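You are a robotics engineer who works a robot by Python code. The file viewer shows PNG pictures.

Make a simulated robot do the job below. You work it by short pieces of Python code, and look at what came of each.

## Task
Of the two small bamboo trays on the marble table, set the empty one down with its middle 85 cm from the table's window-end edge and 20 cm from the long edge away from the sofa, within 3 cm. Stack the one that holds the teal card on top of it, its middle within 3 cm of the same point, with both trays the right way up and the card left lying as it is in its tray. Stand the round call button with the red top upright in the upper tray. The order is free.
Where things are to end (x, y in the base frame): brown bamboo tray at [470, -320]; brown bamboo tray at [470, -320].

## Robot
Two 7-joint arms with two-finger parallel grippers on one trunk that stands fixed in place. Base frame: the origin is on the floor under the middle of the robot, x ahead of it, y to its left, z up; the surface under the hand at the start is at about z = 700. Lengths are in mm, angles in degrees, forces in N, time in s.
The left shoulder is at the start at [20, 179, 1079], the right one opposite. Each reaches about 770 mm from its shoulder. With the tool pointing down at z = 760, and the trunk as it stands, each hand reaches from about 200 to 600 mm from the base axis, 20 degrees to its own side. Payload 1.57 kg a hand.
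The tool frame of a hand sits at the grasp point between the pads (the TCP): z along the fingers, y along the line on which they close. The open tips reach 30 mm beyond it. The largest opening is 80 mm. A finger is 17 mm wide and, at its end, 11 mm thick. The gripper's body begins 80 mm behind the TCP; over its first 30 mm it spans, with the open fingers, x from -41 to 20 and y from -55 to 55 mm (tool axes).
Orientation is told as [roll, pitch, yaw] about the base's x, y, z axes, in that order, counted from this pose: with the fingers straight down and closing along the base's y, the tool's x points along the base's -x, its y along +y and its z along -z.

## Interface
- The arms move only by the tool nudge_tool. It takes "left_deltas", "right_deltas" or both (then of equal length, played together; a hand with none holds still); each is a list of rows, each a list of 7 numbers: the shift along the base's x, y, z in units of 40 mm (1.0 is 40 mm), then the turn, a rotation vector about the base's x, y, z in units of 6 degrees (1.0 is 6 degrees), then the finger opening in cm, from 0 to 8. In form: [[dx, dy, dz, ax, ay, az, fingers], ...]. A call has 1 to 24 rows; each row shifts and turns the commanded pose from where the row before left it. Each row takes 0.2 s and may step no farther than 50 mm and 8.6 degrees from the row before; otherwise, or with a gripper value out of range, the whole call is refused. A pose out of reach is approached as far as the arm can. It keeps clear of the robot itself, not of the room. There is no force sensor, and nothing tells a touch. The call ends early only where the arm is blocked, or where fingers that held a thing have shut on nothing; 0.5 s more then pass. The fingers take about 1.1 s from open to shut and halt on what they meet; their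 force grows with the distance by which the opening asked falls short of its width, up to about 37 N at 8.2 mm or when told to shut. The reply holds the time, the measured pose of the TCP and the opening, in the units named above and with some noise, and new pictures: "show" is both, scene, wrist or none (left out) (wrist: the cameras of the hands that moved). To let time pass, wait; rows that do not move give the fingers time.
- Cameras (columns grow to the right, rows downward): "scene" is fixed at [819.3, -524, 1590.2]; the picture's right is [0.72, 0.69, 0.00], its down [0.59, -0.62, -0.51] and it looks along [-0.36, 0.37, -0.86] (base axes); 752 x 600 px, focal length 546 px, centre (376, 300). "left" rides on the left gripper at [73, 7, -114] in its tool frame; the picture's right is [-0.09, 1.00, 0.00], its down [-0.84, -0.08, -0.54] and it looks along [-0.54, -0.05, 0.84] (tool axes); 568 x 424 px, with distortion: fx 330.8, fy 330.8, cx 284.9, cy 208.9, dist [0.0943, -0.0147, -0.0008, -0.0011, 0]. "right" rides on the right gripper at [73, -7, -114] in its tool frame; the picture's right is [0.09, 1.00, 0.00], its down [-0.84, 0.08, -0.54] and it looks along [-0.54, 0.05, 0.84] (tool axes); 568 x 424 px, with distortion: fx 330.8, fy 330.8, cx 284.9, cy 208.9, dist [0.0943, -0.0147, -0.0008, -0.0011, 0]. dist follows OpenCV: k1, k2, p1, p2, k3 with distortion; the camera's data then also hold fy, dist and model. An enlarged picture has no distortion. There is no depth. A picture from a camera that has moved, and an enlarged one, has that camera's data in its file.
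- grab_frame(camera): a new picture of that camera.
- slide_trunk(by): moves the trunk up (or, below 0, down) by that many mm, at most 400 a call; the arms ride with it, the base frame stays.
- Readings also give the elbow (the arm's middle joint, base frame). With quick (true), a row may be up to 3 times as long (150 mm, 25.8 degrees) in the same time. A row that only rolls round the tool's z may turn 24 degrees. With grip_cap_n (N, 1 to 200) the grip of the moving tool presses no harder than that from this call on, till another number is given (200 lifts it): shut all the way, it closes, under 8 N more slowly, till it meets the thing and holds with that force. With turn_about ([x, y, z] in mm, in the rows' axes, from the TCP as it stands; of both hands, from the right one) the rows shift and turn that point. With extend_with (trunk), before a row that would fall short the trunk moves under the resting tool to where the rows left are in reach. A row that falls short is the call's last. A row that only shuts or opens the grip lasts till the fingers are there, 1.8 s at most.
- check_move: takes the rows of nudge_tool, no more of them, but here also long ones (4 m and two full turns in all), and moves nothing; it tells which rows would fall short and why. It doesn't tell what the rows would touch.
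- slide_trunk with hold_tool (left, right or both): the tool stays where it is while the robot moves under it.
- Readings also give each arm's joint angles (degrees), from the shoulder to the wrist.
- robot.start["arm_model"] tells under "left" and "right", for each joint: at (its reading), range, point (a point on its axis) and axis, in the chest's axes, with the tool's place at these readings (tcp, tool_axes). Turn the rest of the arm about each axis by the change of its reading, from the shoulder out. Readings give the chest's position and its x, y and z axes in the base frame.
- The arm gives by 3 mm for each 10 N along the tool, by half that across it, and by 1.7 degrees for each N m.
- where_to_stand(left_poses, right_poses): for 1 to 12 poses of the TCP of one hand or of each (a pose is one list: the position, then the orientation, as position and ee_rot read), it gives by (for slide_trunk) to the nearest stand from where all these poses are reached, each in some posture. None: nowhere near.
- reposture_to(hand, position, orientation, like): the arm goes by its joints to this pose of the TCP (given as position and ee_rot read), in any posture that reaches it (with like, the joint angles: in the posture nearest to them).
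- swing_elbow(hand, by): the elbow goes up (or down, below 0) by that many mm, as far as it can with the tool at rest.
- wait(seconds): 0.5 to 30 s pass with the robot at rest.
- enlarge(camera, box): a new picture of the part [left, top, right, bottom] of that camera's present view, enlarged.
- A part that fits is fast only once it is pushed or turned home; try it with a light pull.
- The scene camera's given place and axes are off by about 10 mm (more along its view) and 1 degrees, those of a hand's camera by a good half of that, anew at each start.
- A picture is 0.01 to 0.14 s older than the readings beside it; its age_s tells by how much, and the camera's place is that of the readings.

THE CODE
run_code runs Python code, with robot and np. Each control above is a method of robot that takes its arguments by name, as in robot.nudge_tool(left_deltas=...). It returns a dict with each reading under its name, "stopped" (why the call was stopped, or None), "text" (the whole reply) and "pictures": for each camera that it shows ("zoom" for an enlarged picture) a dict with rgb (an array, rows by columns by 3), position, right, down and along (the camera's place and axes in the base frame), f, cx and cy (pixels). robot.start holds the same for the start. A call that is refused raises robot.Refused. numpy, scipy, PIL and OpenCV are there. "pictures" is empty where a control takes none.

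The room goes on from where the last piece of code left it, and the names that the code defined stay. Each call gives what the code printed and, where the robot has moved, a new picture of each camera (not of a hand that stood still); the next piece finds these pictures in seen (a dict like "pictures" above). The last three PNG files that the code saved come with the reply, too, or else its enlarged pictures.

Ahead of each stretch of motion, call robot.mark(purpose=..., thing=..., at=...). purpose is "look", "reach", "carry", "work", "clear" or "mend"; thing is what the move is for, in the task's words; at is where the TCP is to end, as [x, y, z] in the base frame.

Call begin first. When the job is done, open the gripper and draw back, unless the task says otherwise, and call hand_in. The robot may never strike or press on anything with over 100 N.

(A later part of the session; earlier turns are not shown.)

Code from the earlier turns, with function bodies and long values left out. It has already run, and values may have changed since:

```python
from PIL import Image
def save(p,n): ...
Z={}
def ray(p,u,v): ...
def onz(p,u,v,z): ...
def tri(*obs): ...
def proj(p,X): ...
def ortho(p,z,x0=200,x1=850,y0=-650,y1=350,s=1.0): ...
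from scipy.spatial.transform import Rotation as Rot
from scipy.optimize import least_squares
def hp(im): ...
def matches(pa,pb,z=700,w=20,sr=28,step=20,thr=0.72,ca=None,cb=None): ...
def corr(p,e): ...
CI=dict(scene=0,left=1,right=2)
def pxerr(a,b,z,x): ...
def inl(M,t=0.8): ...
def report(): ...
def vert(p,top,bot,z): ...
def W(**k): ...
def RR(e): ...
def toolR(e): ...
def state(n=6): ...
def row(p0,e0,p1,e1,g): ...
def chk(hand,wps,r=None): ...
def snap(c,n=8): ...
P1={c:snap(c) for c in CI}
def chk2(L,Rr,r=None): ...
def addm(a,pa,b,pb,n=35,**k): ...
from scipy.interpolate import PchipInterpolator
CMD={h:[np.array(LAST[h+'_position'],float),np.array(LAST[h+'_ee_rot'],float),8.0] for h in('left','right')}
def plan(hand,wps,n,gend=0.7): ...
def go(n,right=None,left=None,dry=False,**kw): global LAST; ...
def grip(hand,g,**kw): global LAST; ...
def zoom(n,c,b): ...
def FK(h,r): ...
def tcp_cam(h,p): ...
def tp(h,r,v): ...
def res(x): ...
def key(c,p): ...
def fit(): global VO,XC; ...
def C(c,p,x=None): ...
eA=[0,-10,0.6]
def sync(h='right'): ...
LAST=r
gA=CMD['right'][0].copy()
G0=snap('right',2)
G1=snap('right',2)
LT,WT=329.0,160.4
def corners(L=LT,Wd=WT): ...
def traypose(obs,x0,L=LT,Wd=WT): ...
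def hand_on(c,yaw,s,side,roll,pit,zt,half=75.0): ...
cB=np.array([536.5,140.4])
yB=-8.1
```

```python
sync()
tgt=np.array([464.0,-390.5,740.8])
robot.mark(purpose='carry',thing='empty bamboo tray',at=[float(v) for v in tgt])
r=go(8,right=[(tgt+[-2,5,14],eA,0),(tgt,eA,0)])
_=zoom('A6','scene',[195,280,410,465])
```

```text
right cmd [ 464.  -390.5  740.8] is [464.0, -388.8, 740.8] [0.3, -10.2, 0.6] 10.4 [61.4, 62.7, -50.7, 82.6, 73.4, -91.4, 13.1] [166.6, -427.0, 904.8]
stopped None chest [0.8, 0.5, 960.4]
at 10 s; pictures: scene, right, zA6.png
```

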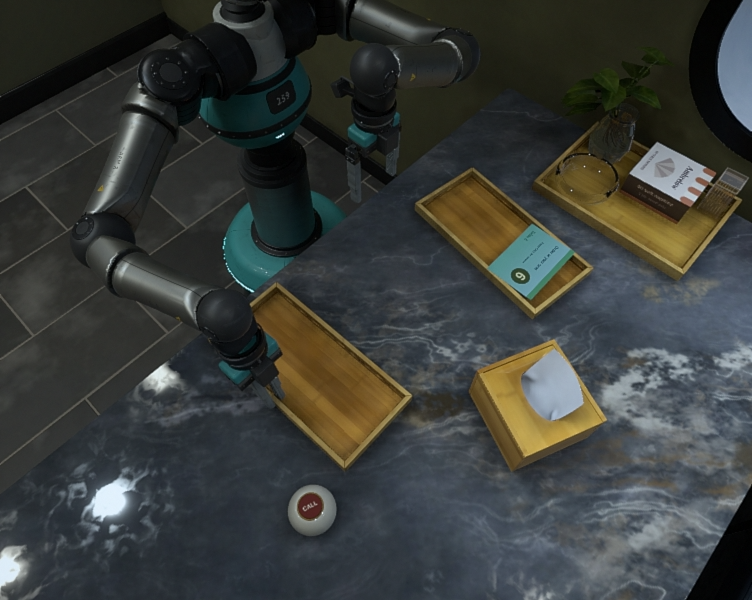

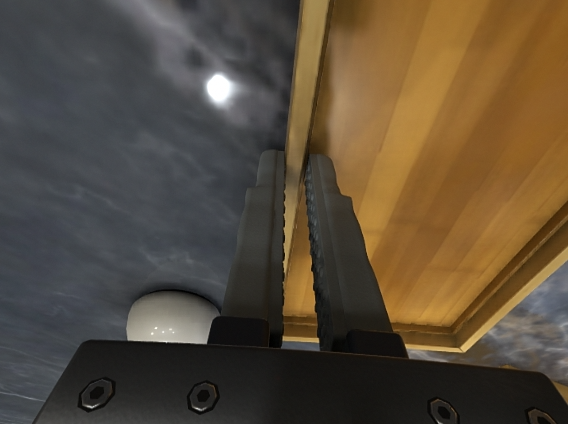

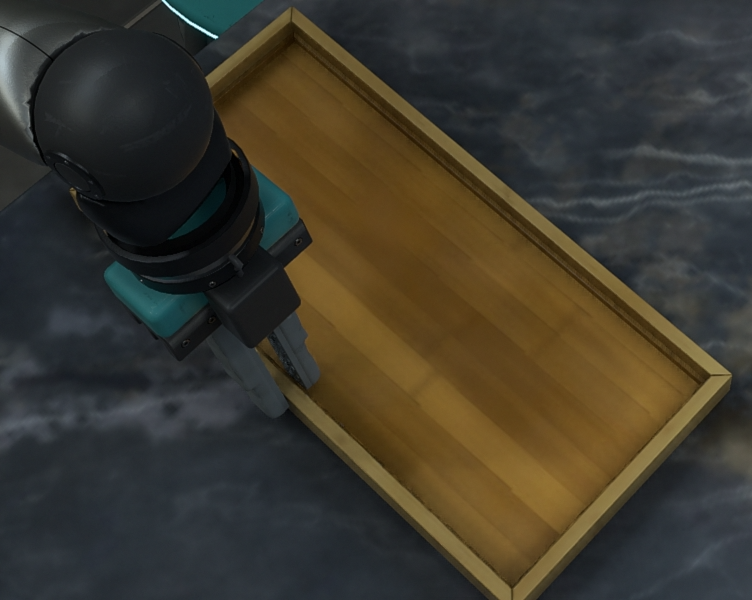

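```python
ZR=721.7
Q=np.array([onz(C('scene',Z['A6']),*q,ZR) for q in [(291,6),(732,375)]]);print(Q,Q.mean(0))
robot.mark(purpose='clear',thing='empty bamboo tray',at=[464,-385,785])
r=grip('right',3.2);p=sync().copy()
def both(c,y,dz): return hand_on(c,y,10,-1,0,-10,709.5+dz,75.3),hand_on(c,y,-14,1,-8,-22,710+dz,75.3)
(pr,er),(pl,el)=both(cB,yB,0);print(pr,er,pl,el)
robot.mark(purpose='reach',thing='bamboo tray with the teal card',at=[float(v) for v in pr])
r=go(20,right=[(p+[0,6,40],eA,3.2),([490,-160,805],[0,-10,-4],3.2),(pr+[0,0,34],er,3.2)],left=[([445,150,835],el*0.7,3.2),(pl+[-4,3,34],el,3.2)])
P3={c:snap(c,3) for c in CI}
_=zoom('B3','scene',[400,155,610,330]);_=zoom('A7','scene',[195,278,420,472])
```

```text
[[ 301.23 -236.7   721.7 ]
 [ 631.23 -229.94  721.7 ]] [ 466.23 -233.32  721.7 ]
[464.4, -389.5, 742.6] [-0.1, -9.8, 0.6] 32.1 None
[530.63  65.18 739.04] [ -0.  -10.   -8.1] [522.67 222.34 737.54] [ -8.62 -21.77  -4.88]
right cmd [530.63  65.18 773.04] is [531.0, 63.4, 771.9] [-0.1, -9.7, -8.1] 32.1 [83.8, -6.7, -69.5, 46.4, 62.3, -95.6, 57.1] [304.1, -121.2, 935.6]
left cmd [518.67 225.34 771.54] is [518.1, 226.6, 770.4] [-8.7, -21.7, -4.7] 31.5 [79.5, 54.0, -74.2, 91.1, 80.4, -74.3, 29.6] [210.7, 398.3, 931.1]
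stopped None chest [-0.9, 1.0, 959.4]
at 16 s; pictures: scene, right, left, zB3.png, zA7.png
```

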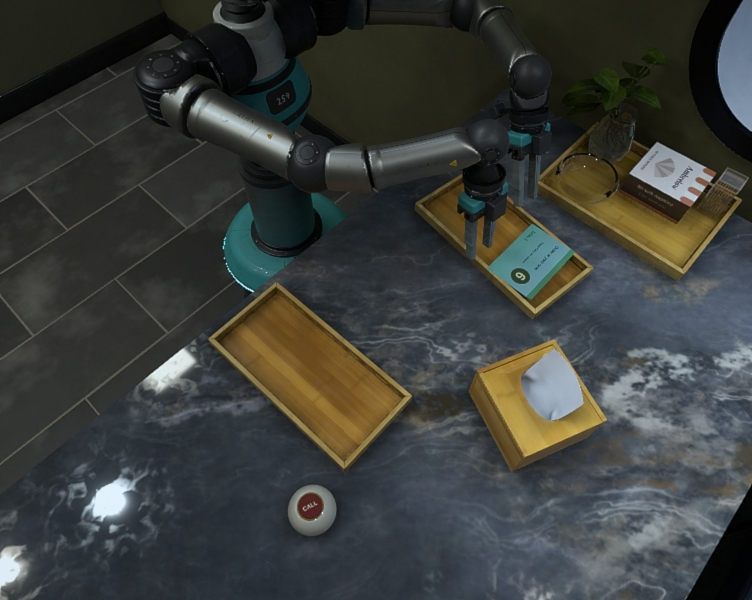

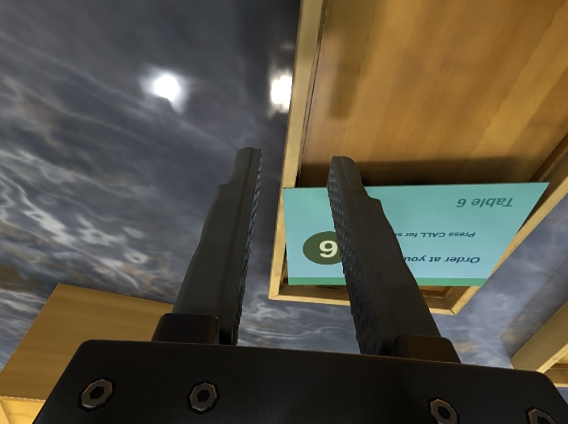

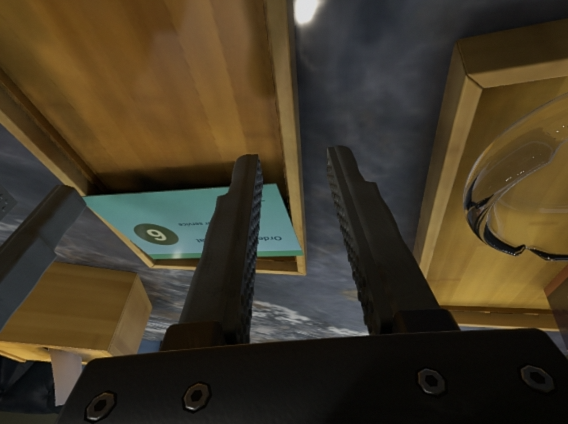

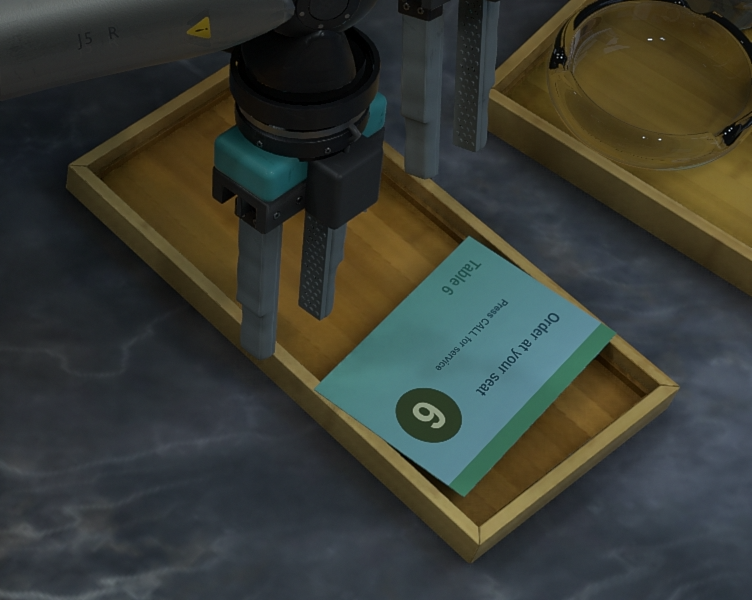

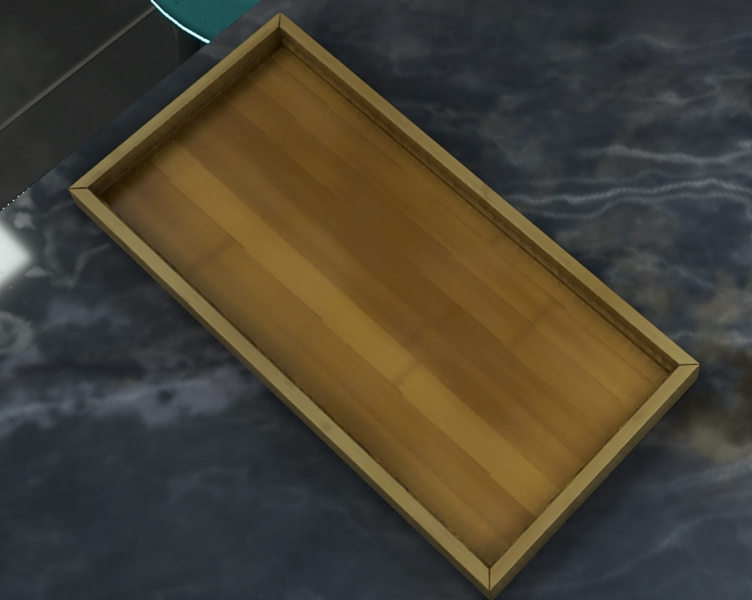

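```python
QA=np.array([onz(C('scene',Z['A7']),*q,ZR) for q in [(69,189),(280,12),(699,364),(490,591)]]);print(QA,QA.mean(0),np.degrees(np.arctan2(*(QA[2]+QA[3]-QA[0]-QA[1])[1::-1])))
for h in('right','left'): print(h,FK(h,LAST)[0],tcp_cam(h,P3[h])[0],LAST[h+'_position'])
def inB(X): return RR([0,0,-yB]).apply(np.array(X)-[*cB,0])
print('right',inB([onz(C('right',P3['right']),*q,ZR) for q in [(302,0),(323,0),(283,175),(297,175),(269,299),(455,315),(283,188),(550,183)]]))
print('left',inB([onz(C('left',P3['left']),*q,ZR) for q in [(265,0),(287,0),(305,275),(150,267),(83,196),(275,184)]]))
_=zoom('R3','right',[200,0,400,310]);_=zoom('L3','left',[200,0,400,290])
for h,w,uv in(('right',17.2,(321,320)),('left',17,(476,152))): print(h,proj(C('scene',Z['B3']),tp(h,LAST,[-8.5,w,30])),uv)
```

```text
[[ 305.11 -396.76  721.7 ]
 [ 301.53 -236.58  721.7 ]
 [ 630.94 -230.45  721.7 ]
 [ 634.43 -390.86  721.7 ]] [ 468.   -313.66  721.7 ] 1.0457917982098712
right [531.44  62.85 772.28] [530.45  63.58 772.47] [531.0, 63.4, 771.9]
left [518.13 227.08 770.33] [517.83 225.04 771.35] [518.1, 226.6, 770.4]
right [[-55.34 -81.99 721.7 ]
 [-56.15 -73.79 721.7 ]
 [ 30.78 -81.42 721.7 ]
 [ 29.82 -73.3  721.7 ]
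 [164.79 -80.74 721.7 ]
 [164.64  80.11 721.7 ]
 [ 40.57 -80.49 721.7 ]
 [ 20.04  67.3  721.7 ]]
left [[-85.18  71.69 721.7 ]
 [-84.89  79.75 721.7 ]
 [165.36  78.73 721.7 ]
 [164.5  -81.78 721.7 ]
 [ 41.6  -78.24 721.7 ]
 [ 21.64  63.85 721.7 ]]
right [317.73 323.48] (321, 320)
left [473.65 155.16] (476, 152)
at 16 s; pictures: zR3.png, zL3.png
```

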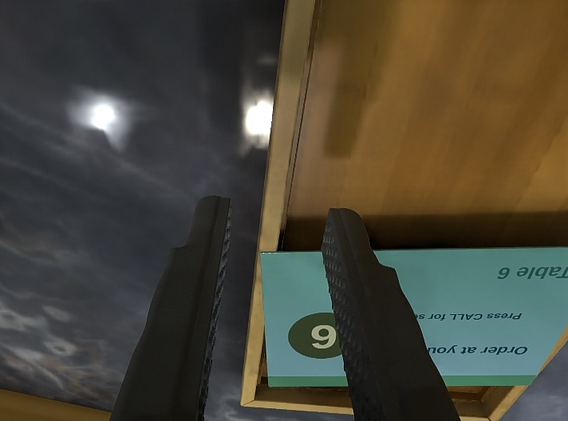

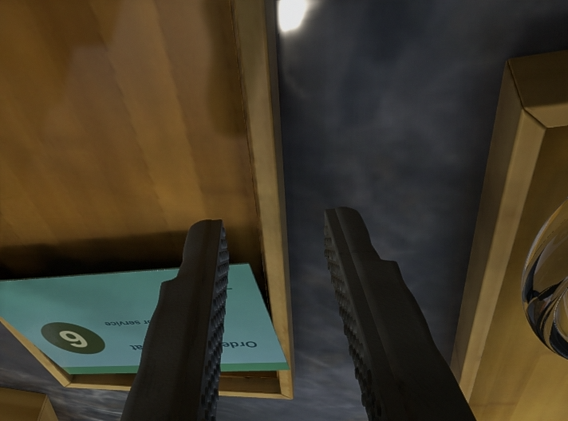

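```python
sync('right');sync('left')
r=go(5,right=[(pr+[0,-0.7,0],er,3.2)],left=[(pl,el,3.2)])
for h in('right','left'): print(h,FK(h,LAST)[0])
_=zoom('R4','right',[200,90,400,240]);_=zoom('L4','left',[200,90,400,240])
```

```text
right cmd [530.63  64.48 739.04] is [528.8, 65.7, 740.1] [-0.1, -9.7, -8.2] 32.1 [80.4, -7.0, -70.6, 46.5, 60.4, -92.8, 57.7] [298.7, -114.3, 922.1]
left cmd [522.67 222.34 737.54] is [522.0, 223.0, 737.3] [-8.7, -21.7, -4.7] 31.5 [75.9, 52.6, -75.2, 89.7, 77.9, -70.5, 29.8] [213.5, 393.2, 917.3]
stopped None chest [-0.9, 1.0, 959.4]
right [529.57  66.84 740.81]
left [522.3  221.85 736.9 ]
at 17 s; pictures: scene, right, left, zR4.png, zL4.png
```

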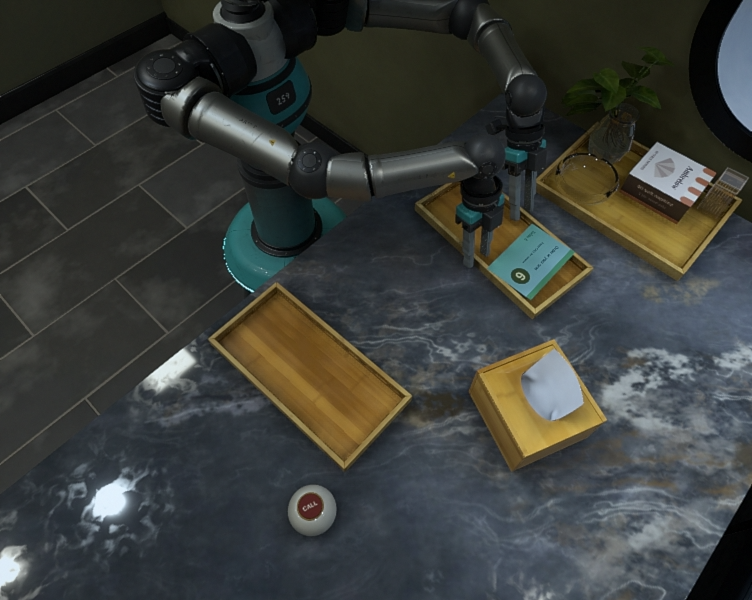

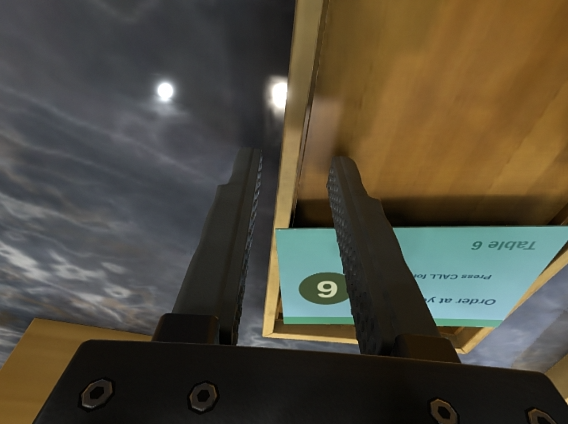

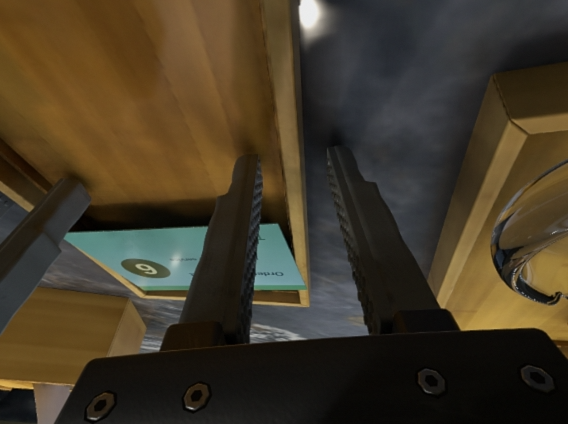

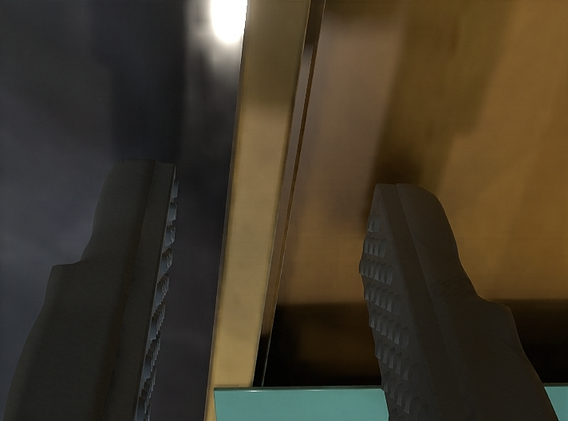

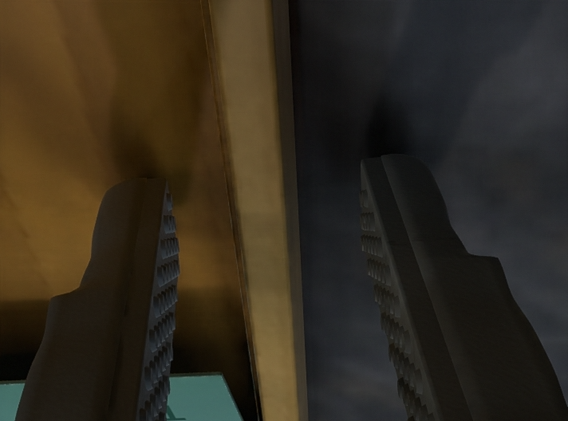

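```python
r=robot.nudge_tool(right_deltas=[[0,-1.9/40,-1.2/40,0,0,0,2.4],[0,0,0,0,0,0,1.6],[0,0,0,0,0,0,0]],left_deltas=[[0,-1/40,0,0,0,0,2.4],[0,0,0,0,0,0,1.6],[0,0,0,0,0,0,0]]);LAST=r
for h in('right','left'): CMD[h][2]=0;print(h,sync(h),r[h+'_ee_rot'],r[h+'_gripper_width'])
H0={h:snap(h,2) for h in('right','left')};_=zoom('B4','scene',[400,155,610,330])
GB={h:CMD[h][0].copy() for h in CMD}
TR=np.array([*cB,0,yB])   # tray x, y, lift, yaw
def carry(wps,n,dry=False):
    global TR,LAST
    pts=np.array([TR]+[np.array(w,float) for w in wps])
    d=np.r_[0,np.cumsum(np.maximum(np.linalg.norm(np.diff(pts[:,:3],axis=0),axis=1),1e-3)**0.85)];d/=d[-1]
    s=np.clip(0.5-0.5*np.cos(np.pi*np.linspace(0,1,n+1)),0,1);T=PchipInterpolator(d,pts)(s);k={}
    for h in GB:
        off=GB[h]-[*cB,0];Pp=np.array([t[:3]+RR([0,0,t[3]-yB]).apply(off) for t in T])
        k[h+'_deltas']=[[*map(float,(Pp[i+1]-Pp[i])/40),0,0,float(T[i+1,3]-T[i,3])/6,0] for i in range(n)]
    c=robot.check_move(**k)['text']
    if dry or 'every row is in reach' not in c: print(T,c);return
    r=robot.nudge_tool(**k);LAST=r;TR=T[-1]
    for h in GB: print(h,'want',TR[:3]+RR([0,0,TR[3]-yB]).apply(GB[h]-[*cB,0]),'is',sync(h),r[h+'_ee_rot'],r[h+'_gripper_width'],r[h+'_joint angles']);CMD[h][1]=np.array(r[h+'_ee_rot'],float)
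    print(r['stopped'],r['chest position']);return r
if all(4<r[h+'_gripper_width']<13 for h in GB):
    robot.mark(purpose='carry',thing='bamboo tray with the teal card',at=[474,-389,760])
    r=carry([[cB[0]-1,cB[1]-1,22,yB],[cB[0]-10,cB[1]-8,42,yB]],6)
    _=zoom('B5','scene',[400,155,610,330])
    carry([[482,10,48,-5],[468,-200,48,-0.5],[468,-313.7,36,1.0]],22,dry=True)
```

```text
right [529.54  64.36 738.75] [0.0, -9.7, -8.1] 10.5
left [522.54 220.82 737.1 ] [-8.5, -21.7, -5.1] 11.0
left want [512.54 212.82 779.1 ] is [512.99 211.59 779.21] [-8.1, -21.6, -5.2] 11.0 [80.0, 52.8, -73.2, 93.4, 79.4, -76.6, 32.8]
right want [519.54  56.36 780.75] is [520.73  54.29 779.67] [0.3, -9.8, -8.0] 10.5 [83.8, -2.3, -70.5, 55.1, 64.6, -97.5, 61.0]
None [-0.7, 0.9, 959.3]
[[ 526.5   132.4    42.     -8.1 ]
 [ 525.49  130.4    42.15   -8.05]
 [ 522.47  124.43   42.58   -7.88]
 [ 517.56  114.53   43.3    -7.62]
 [ 510.97  100.8    44.28   -7.26]
 [ 503.18   83.37   45.43   -6.8 ]
 [ 494.97   62.42   46.61   -6.27]
 [ 487.45   38.18   47.57   -5.67]
 [ 482.12   10.93   48.     -5.02]
 [ 478.61  -19.36   48.     -4.31]
 [ 475.34  -52.35   48.     -3.53]
 [ 472.51  -86.89   48.     -2.74]
 [ 470.29 -121.68   48.     -1.98]
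 [ 468.8  -155.39   48.     -1.29]
 [ 468.08 -186.79   48.     -0.72]
 [ 468.   -215.06   47.7    -0.27]
 [ 468.   -240.24   45.99    0.11]
 [ 468.   -262.09   43.55    0.41]
 [ 468.   -280.36   41.04    0.64]
 [ 468.   -294.81   38.88    0.8 ]
 [ 468.   -305.26   37.28    0.92]
 [ 468.   -311.58   36.32    0.98]
 [ 468.   -313.7    36.      1.  ]] every row is in reach
at 20 s; pictures: scene, right, left, zB4.png, zB5.png
```

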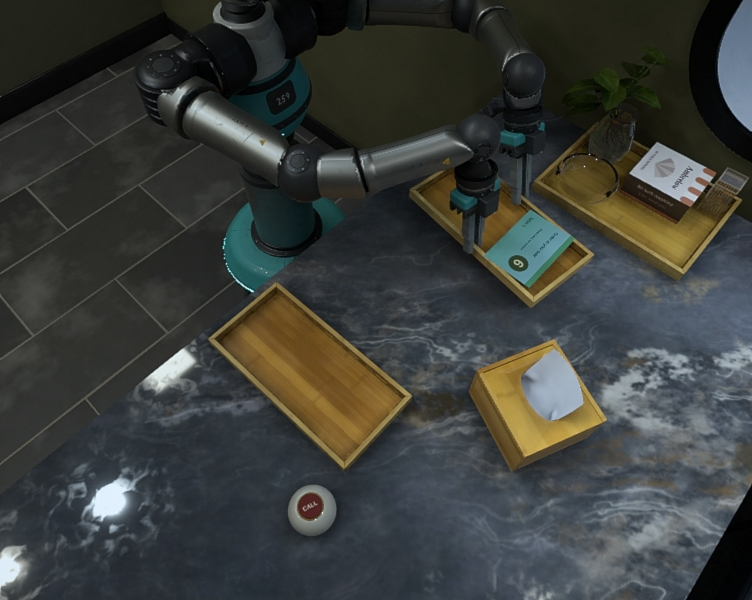

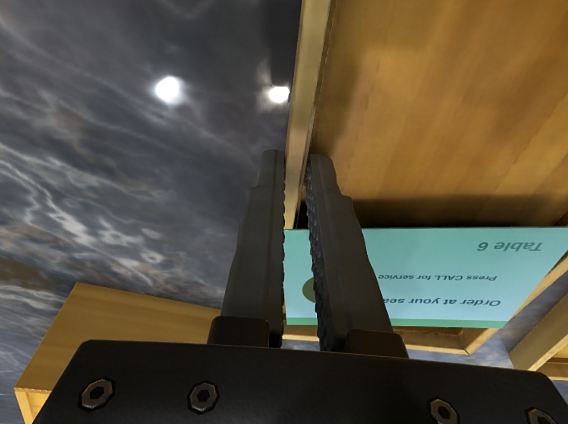

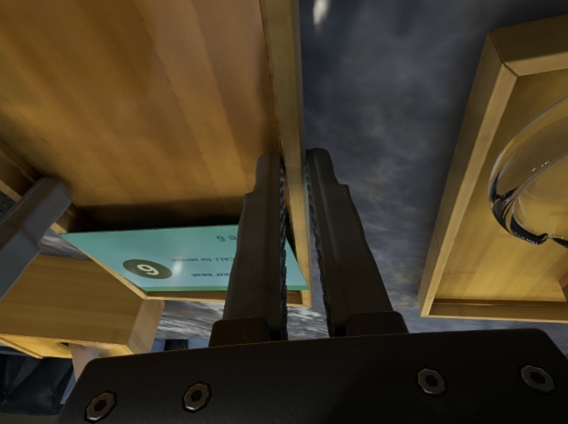

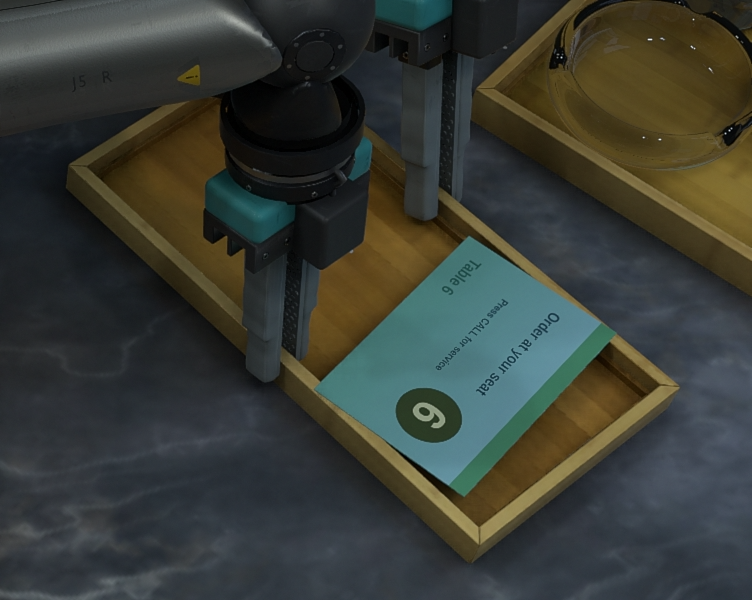

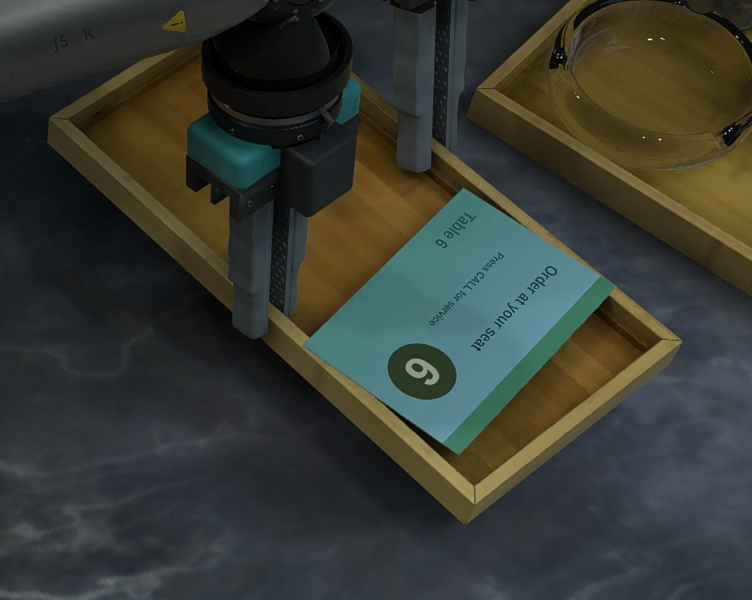

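```python
r=carry([[482,10,48,-5],[468,-200,48,-0.5],[468,-313.7,34,1.0]],24)
H1={h:snap(h,2) for h in CI};_=zoom('B6','scene',[190,262,425,472])
```

```text
left want [ 441.5 -236.5  771.1] is [ 442.53 -237.1   773.4 ] [-8.8, -21.8, 4.0] 11.0 [85.1, -21.7, -81.5, 57.1, 60.4, -84.0, 80.2]
right want [ 473.16 -389.89  772.75] is [ 473.53 -391.27  772.17] [0.2, -9.9, 0.9] 10.5 [73.7, 62.6, -61.8, 78.8, 78.0, -92.1, 12.3]
None [-1.1, -0.6, 960.3]
at 25 s; pictures: scene, right, left, zB6.png
```

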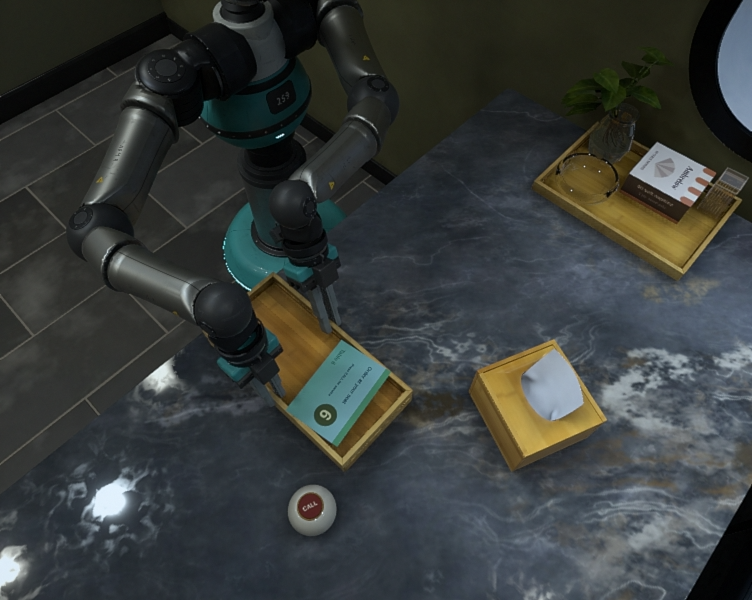

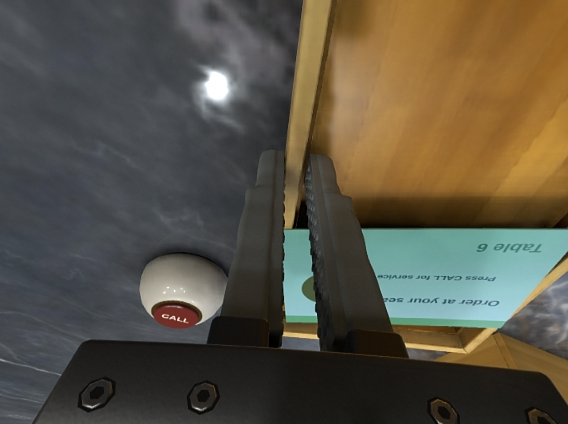

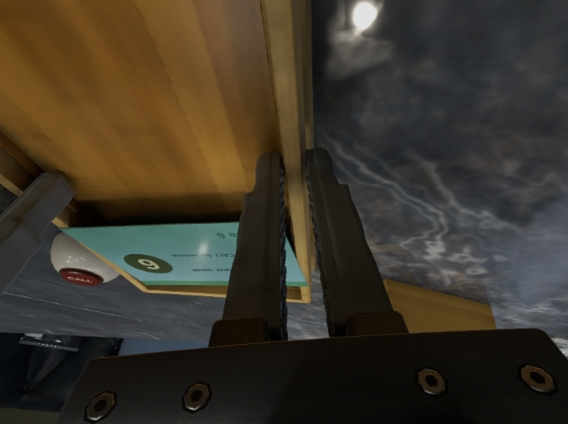

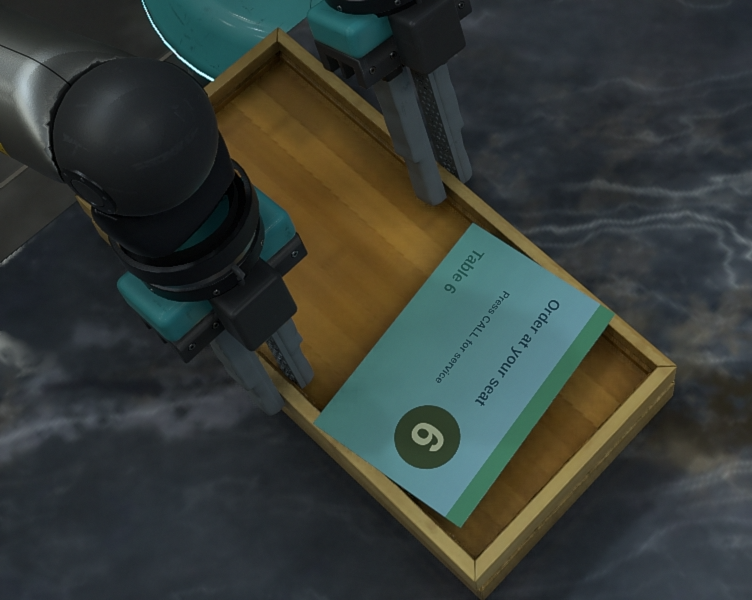

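```python
x=traypose([('scene',Z['B6'],'nl',277,27),('scene',Z['B6'],'fl',677,367),('scene',Z['B6'],'fr',476,580),('left',H1['left'],'fl',310,302),('right',H1['right'],'fl',466,354)],[468,-313,755,0,0,1],329.4,160.3)
print(np.array([onz(C('scene',Z['B6']),*q,ZR+dz) for q,dz in [((277,27),36),((677,367),36),((476,580),33.5)]]));print(QA)
_=zoom('C1','scene',[325,440,370,476]);_=zoom('C2','scene',[385,375,430,411])
print(proj(C('scene',Z['C1']),[QA[3],QA[3]-[0,0,20.3]]),proj(C('scene',Z['C2']),[QA[2],QA[2]-[0,0,20.3]]))
_=zoom('Bt1','right',[125,245,240,335])
```

```text
pose [ 469.21 -315.94  757.95   -0.64    1.13    1.01] res 0.7472209770428009
{'nr': array([ 306.  , -398.97,  762.1 ]), 'nl': array([ 303.14, -238.7 ,  760.32]), 'fl': array([ 632.43, -232.9 ,  753.81]), 'fr': array([ 635.29, -393.17,  755.58])}
[[ 301.47 -237.89  757.7 ]
 [ 633.68 -234.73  757.7 ]
 [ 635.07 -393.27  755.2 ]]
[[ 305.11 -396.76  721.7 ]
 [ 301.53 -236.58  721.7 ]
 [ 630.94 -230.45  721.7 ]
 [ 634.43 -390.86  721.7 ]]
[[325.4  478.02]
 [334.44 529.55]] [[446.75 343.57]
 [434.63 413.95]]
at 25 s; pictures: zC1.png, zC2.png, zBt1.png
```

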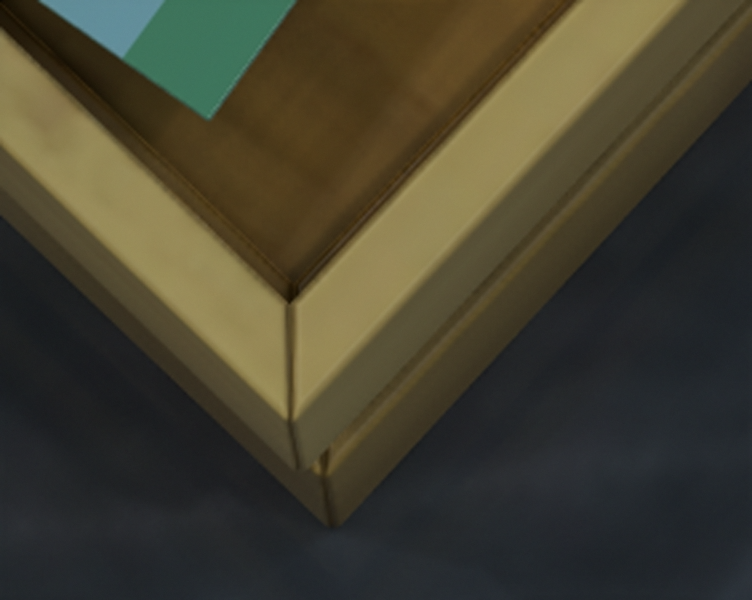

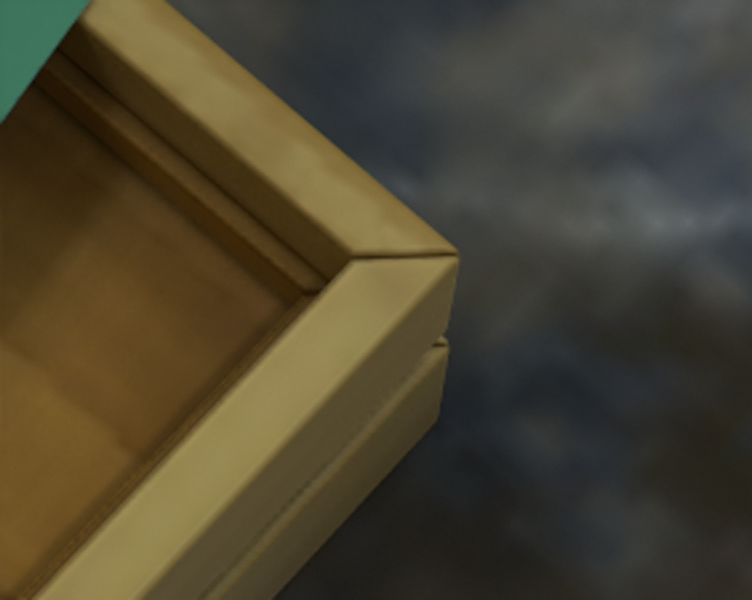

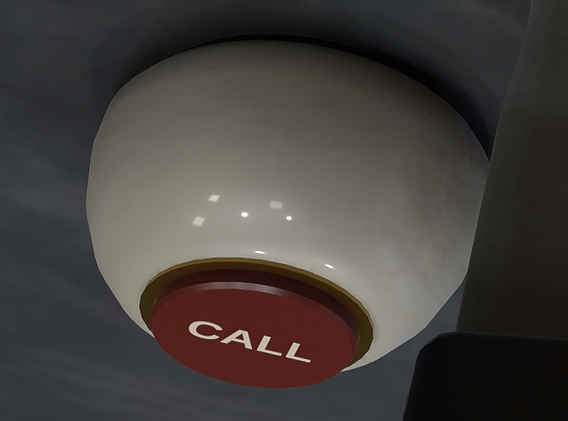

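```python
w=np.diff(0.5-0.5*np.cos(np.pi*np.linspace(0,1,6)));wx=[.4,.4,.2,0,0]
r=robot.nudge_tool(right_deltas=[[-1/40*b,2.2/40*b,float(-13.6/40*a),0,0,0,0] for a,b in zip(w,wx)],left_deltas=[[-1/40*b,2.2/40*b,float(-15.8/40*a),0,0,0,0] for a,b in zip(w,wx)]);LAST=r
for h in GB: print(h,sync(h),sync(h)[2]-GB[h][2],r[h+'_ee_rot'],r[h+'_gripper_width'])
_=zoom('C1','scene',[325,440,370,476]);_=zoom('C2','scene',[385,375,430,411]);_=zoom('B7','scene',[190,262,425,472])
```

```text
left [ 440.49 -234.6   758.96] 21.858544819097915 [-9.0, -22.0, 4.2] 10.5
right [ 472.43 -388.33  760.58] 21.831173705221318 [-0.1, -10.5, 1.0] 10.5
at 26 s; pictures: scene, right, left, zC1.png, zC2.png, zB7.png
```

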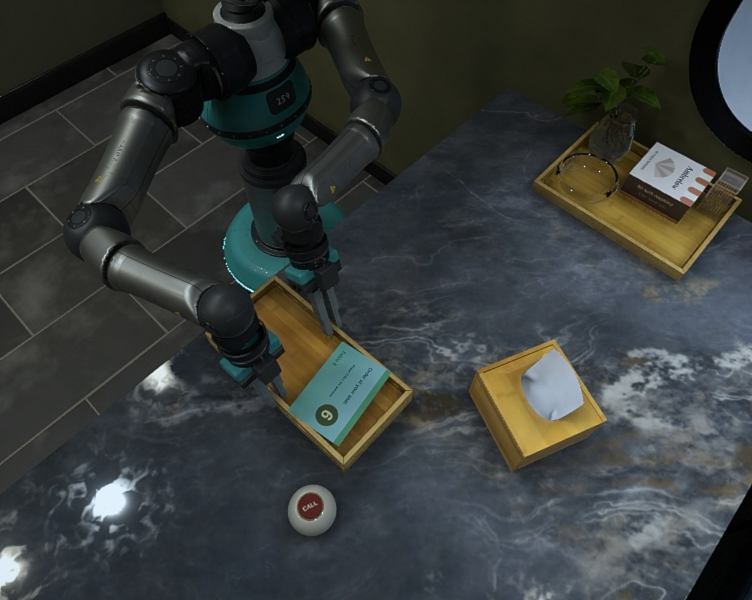

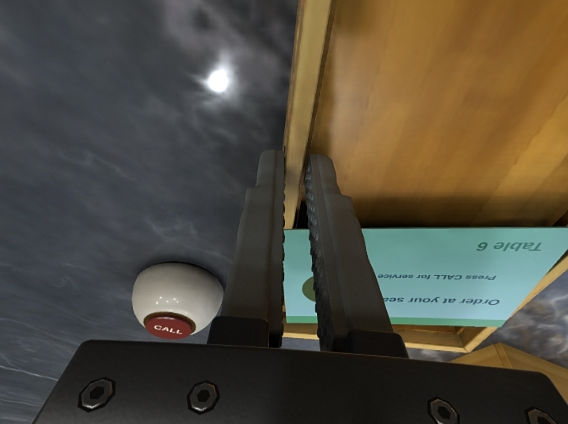

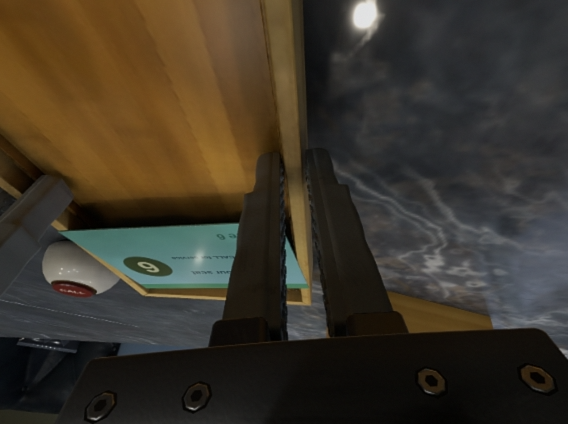

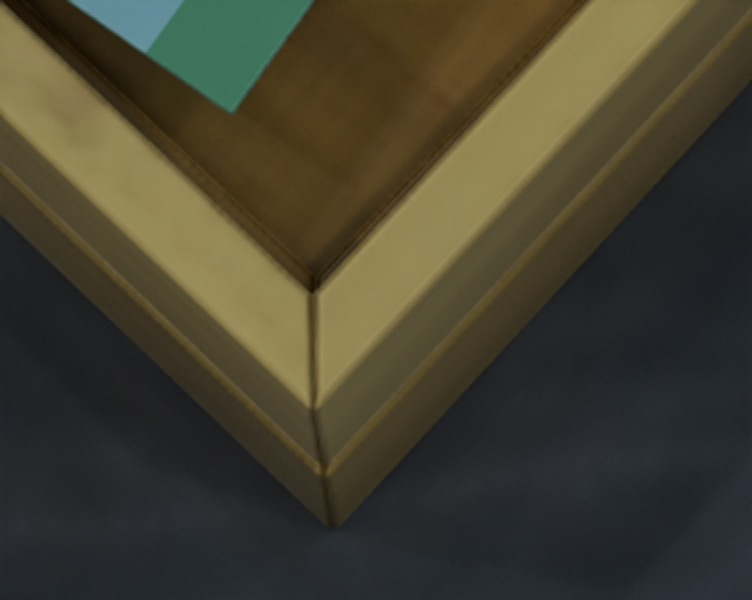

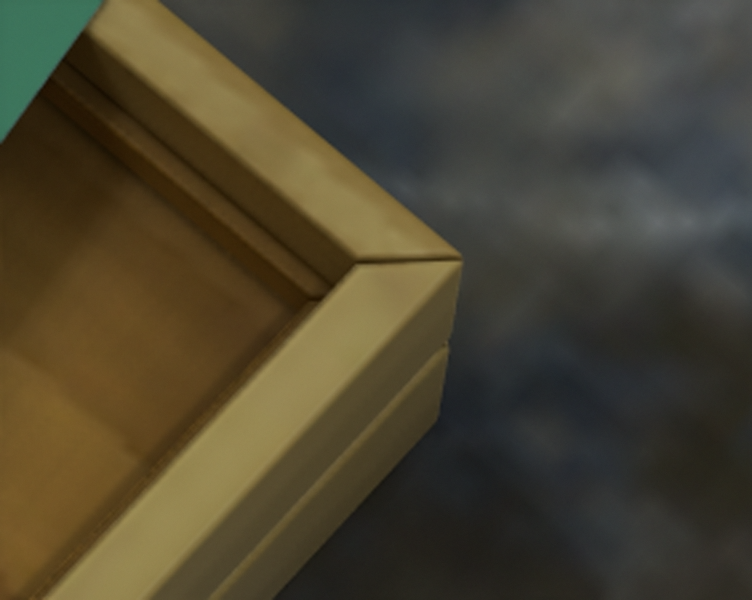

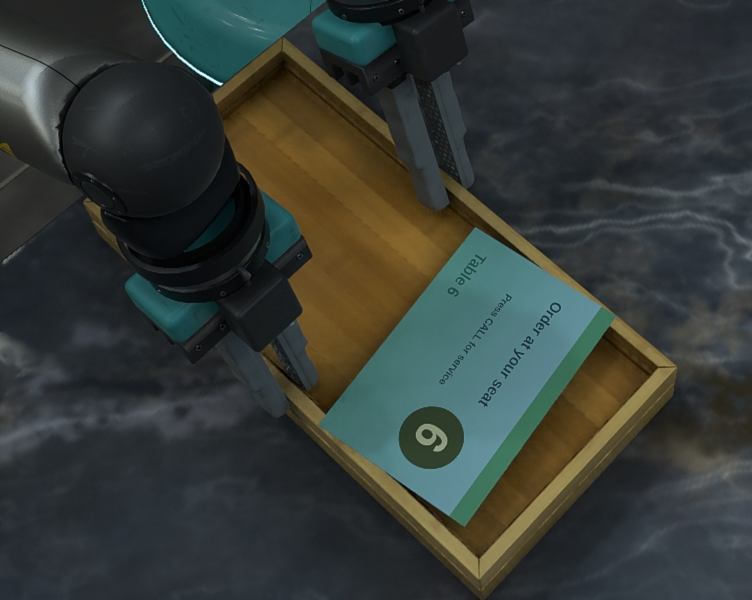

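```python
SIL=[('scene',Z['C'],[(159,335),(547,315),(365,117),(342,529)]),
('right',Z['Bt1'],[(86,210),(90,160),(100,115),(120,85),(170,55),(240,40),(300,42),(380,62),(440,97),(480,148),(94,255),(110,292),(140,328),(400,343),(445,300),(465,275)]),
('right',Z['G'],[(135,205),(141,165),(155,127),(200,94),(270,81),(340,93),(390,130),(410,163),(423,205),(415,250),(385,293),(335,326),(160,285)])]
print(tri((C('scene',Z['C']),338,289),(C('right',Z['Bt1']),253,338)))
for z in(702,708,714,720):
    q=np.array([onz(C('scene',Z['C']),*u,z) for u in SIL[0][2]]);print(z,q.mean(0),np.linalg.norm(q[0]-q[1]),np.linalg.norm(q[2]-q[3]))
cb=np.array([640.0,-464.6])
for z in range(700,742,3):
    out=[]
    for c,p,U in SIL[1:]:
        q=np.array([onz(C(c,p),*u,z)[:2] for u in U])-cb;d=np.linalg.norm(q,axis=1)
        out+=[d[q[:,1]<0].min(),d[q[:,1]>0].min()]
    print(z,np.array(out))
_=zoom('Bt2','left',[30,230,130,305]);_=zoom('Bt3','right',[120,252,240,342])
Image.fromarray(P1['scene']['rgb'][50:170,310:430]).resize((720,720),Image.BICUBIC).point(lambda v:min(255,v*2.5)).save('cam.png')
```

```text
(array([ 639.93, -464.4 ,  740.61]), [np.float64(0.3783241384220096), np.float64(0.3783241384220178)])
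702 [ 638.42 -464.57  702.  ] 73.06046161940678 73.70352984141142
708 [ 639.6 -464.9  708. ] 72.5573102157355 73.19594976768538
714 [ 640.77 -465.22  714.  ] 72.05415881206414 72.68836969395936
720 [ 641.94 -465.55  720.  ] 71.55100740839282 72.18078962023321
700 [31.53 31.29 31.59 32.53]
703 [34.8  35.06 34.16 34.13]
706 [36.58 36.72 36.05 35.47]
709 [36.75 38.81 35.61 36.92]
712 [35.9  39.7  35.43 37.32]
715 [35.35 37.42 35.28 36.86]
718 [35.3  35.76 34.38 36.16]
721 [33.74 34.6  33.76 34.68]
724 [32.97 32.86 33.42 33.46]
727 [30.93 31.94 31.26 31.17]
730 [29.33 29.35 28.89 28.82]
733 [26.58 26.93 26.75 26.68]
736 [22.95 25.61 24.87 24.81]
739 [19.75 25.56 23.33 23.28]
at 26 s; pictures: zBt2.png, zBt3.png, cam.png
```

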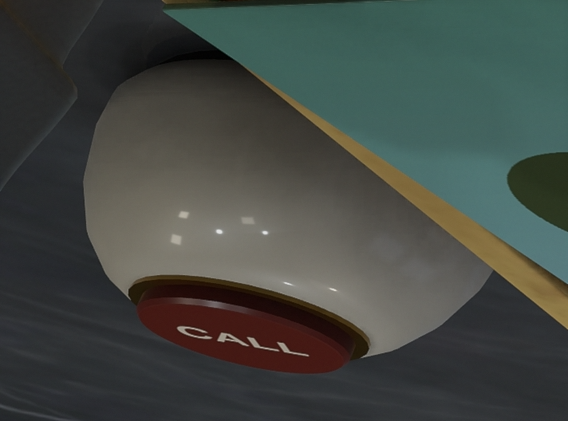

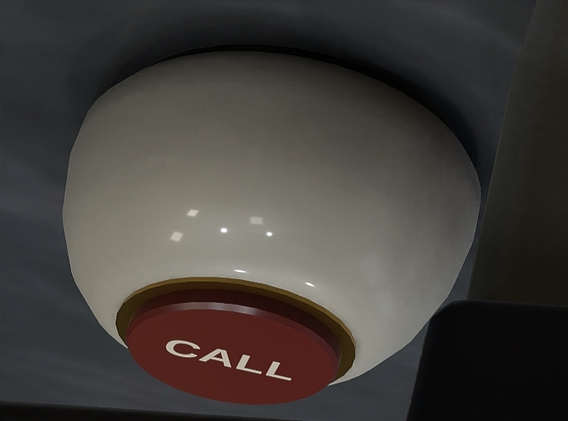

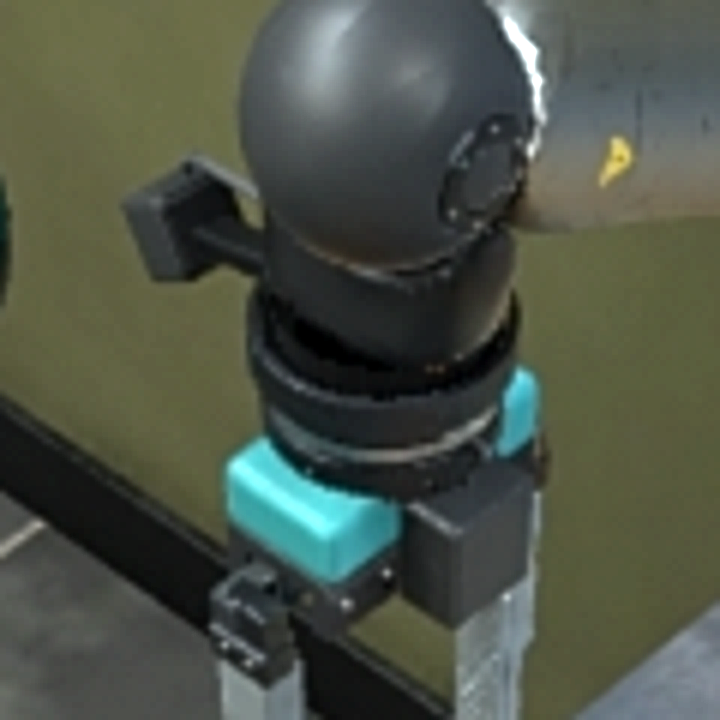

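```python
robot.mark(purpose='clear',thing='bamboo tray with the teal card',at=[472,-391,798])
r=robot.nudge_tool(right_deltas=[[0,0,-0.02,0,0,0,1.6],[0,0,0,0,0,0,3.0]],left_deltas=[[0,0,-0.02,0,0,0,1.6],[0,0,0,0,0,0,3.0]]);LAST=r
for h in GB: sync(h);CMD[h][1]=np.array(r[h+'_ee_rot'],float);CMD[h][2]=3.0;print(r[h+'_gripper_width'])
p,e=CMD['right'][0].copy(),CMD['right'][1].copy();q,f_=CMD['left'][0].copy(),CMD['left'][1].copy()
eb=[0,-42,0];tb=np.array([640,-464.8,713.5])-24*toolR(eb)[:,2];print(tb)
robot.mark(purpose='reach',thing='round call button',at=[float(v) for v in tb])
r=go(16,right=[(p+[0,-3,38],e,3.0),([560,-455,803],[0,-33,0],8),(tb+[-8,0,30],eb,8)],left=[(q+[-3,8,48],f_,3.0),([390,-20,850],[0,-15,0],3.0)])
P5={c:snap(c,3) for c in('scene','right')};print(FK('right',LAST)[0],tcp_cam('right',P5['right'])[0])
_=zoom('Bt4','right',[170,40,420,230]);_=zoom('Bt5','scene',[240,430,390,550])
```

```text
30.0
29.1
[ 623.94 -464.8   731.34]
right cmd [ 615.94 -464.8   761.34] is [616.3, -462.6, 760.2] [-0.7, -41.9, 0.1] 79.9 [70.5, 51.2, -56.6, 46.1, 76.0, -52.8, -11.4] [214.1, -390.0, 907.4]
left cmd [390. -20. 850.] is [392.0, -18.3, 849.4] [-0.1, -14.9, -0.2] 29.7 [96.1, 18.2, -78.6, 105.1, 84.1, -100.4, 85.4] [304.5, 243.8, 994.4]
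stopped None chest [0.2, 0.6, 958.7]
[ 615.65 -463.68  759.17] [ 615.28 -462.85  760.08]
at 31 s; pictures: scene, right, left, zBt4.png, zBt5.png
```

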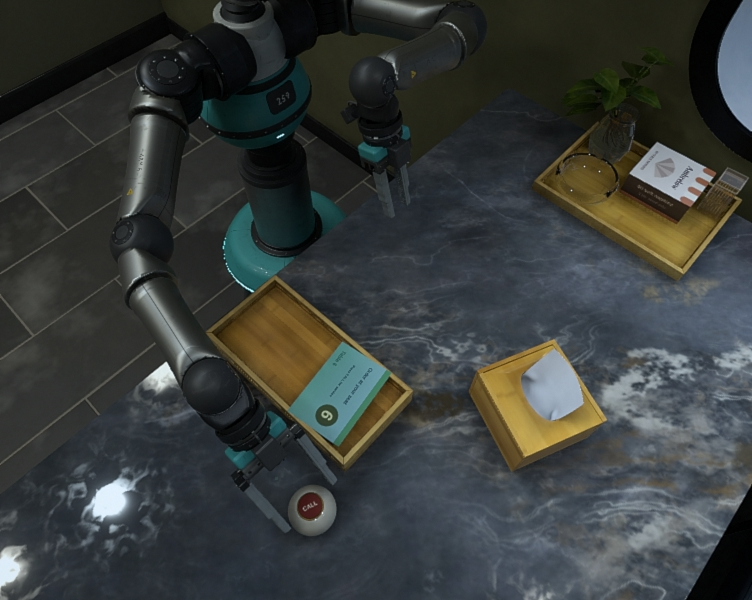

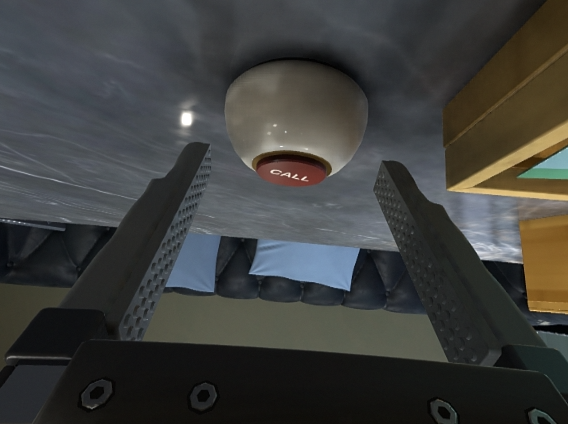

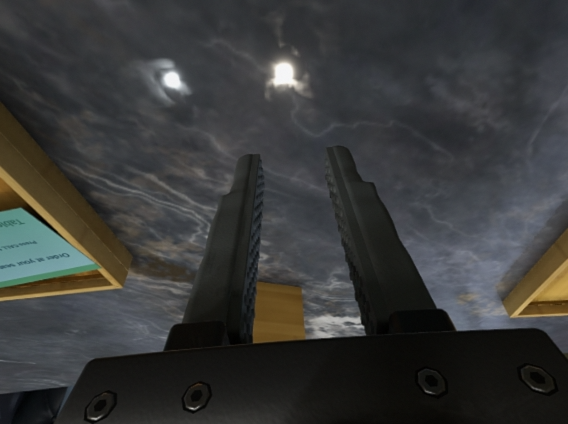

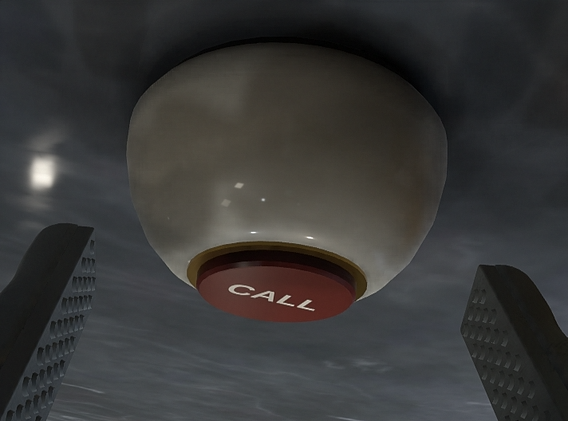

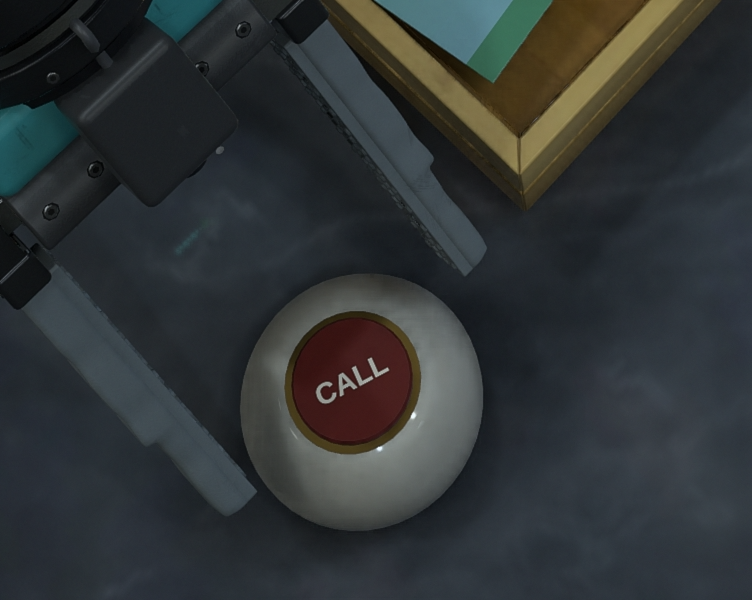

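```python
pc=C('right',Z['Bt4']);ps=C('scene',Z['Bt5'])
def onx(p,u,v,x): o,d=ray(p,u,v);return o+d*(x-o[0])/d[0]
print('top',tri((pc,272,297),(ps,351,381)))
print('sides',np.array([onx(pc,*u,631) for u in[(130,120),(447,146),(127,150),(446,180)]]))
print('base near',onx(pc,290,38,640-32))
p_,A_=tcp_cam('right',Z['Bt4']);print('tips pred',[p_+A_@[8.5,s*41,29.7] for s in(-1,1)])
print('tips seen',[onx(pc,*u,(p_+A_@[8.5,0,29.7])[0]) for u in[(93,227),(479,264)]])
zt=(p_+A_@[-8.5,0,30])[2];print('scene tips',[onz(ps,*u,zt) for u in[(257,492),(466,276)]],p_+A_@[-8.5,0,30])
print('scene button',np.mean([onz(ps,*u,710) for u in[(241,410),(483,395),(368,273),(356,531)]],0))
```

```text
top (array([ 639.51, -465.12,  739.91]), [np.float64(0.06573445885894381), np.float64(0.06573445885888951)])
sides [[ 631.   -500.29  704.72]
 [ 631.   -428.65  702.72]
 [ 631.   -500.03  712.2 ]
 [ 631.   -428.74  711.32]]
base near [ 608.   -467.32  697.35]
tips pred [array([ 628.53, -504.08,  732.51]), array([ 629.  , -422.08,  732.06])]
tips seen [array([ 628.76, -504.43,  732.25]), array([ 628.76, -421.88,  731.85])]
scene tips [array([ 642.79, -503.97,  743.41]), array([ 643.26, -421.88,  743.41])] [ 641.62 -463.09  743.41]
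scene button [ 639.98 -464.91  710.  ]
at 31 s; pictures: none, as the robot has not moved
```

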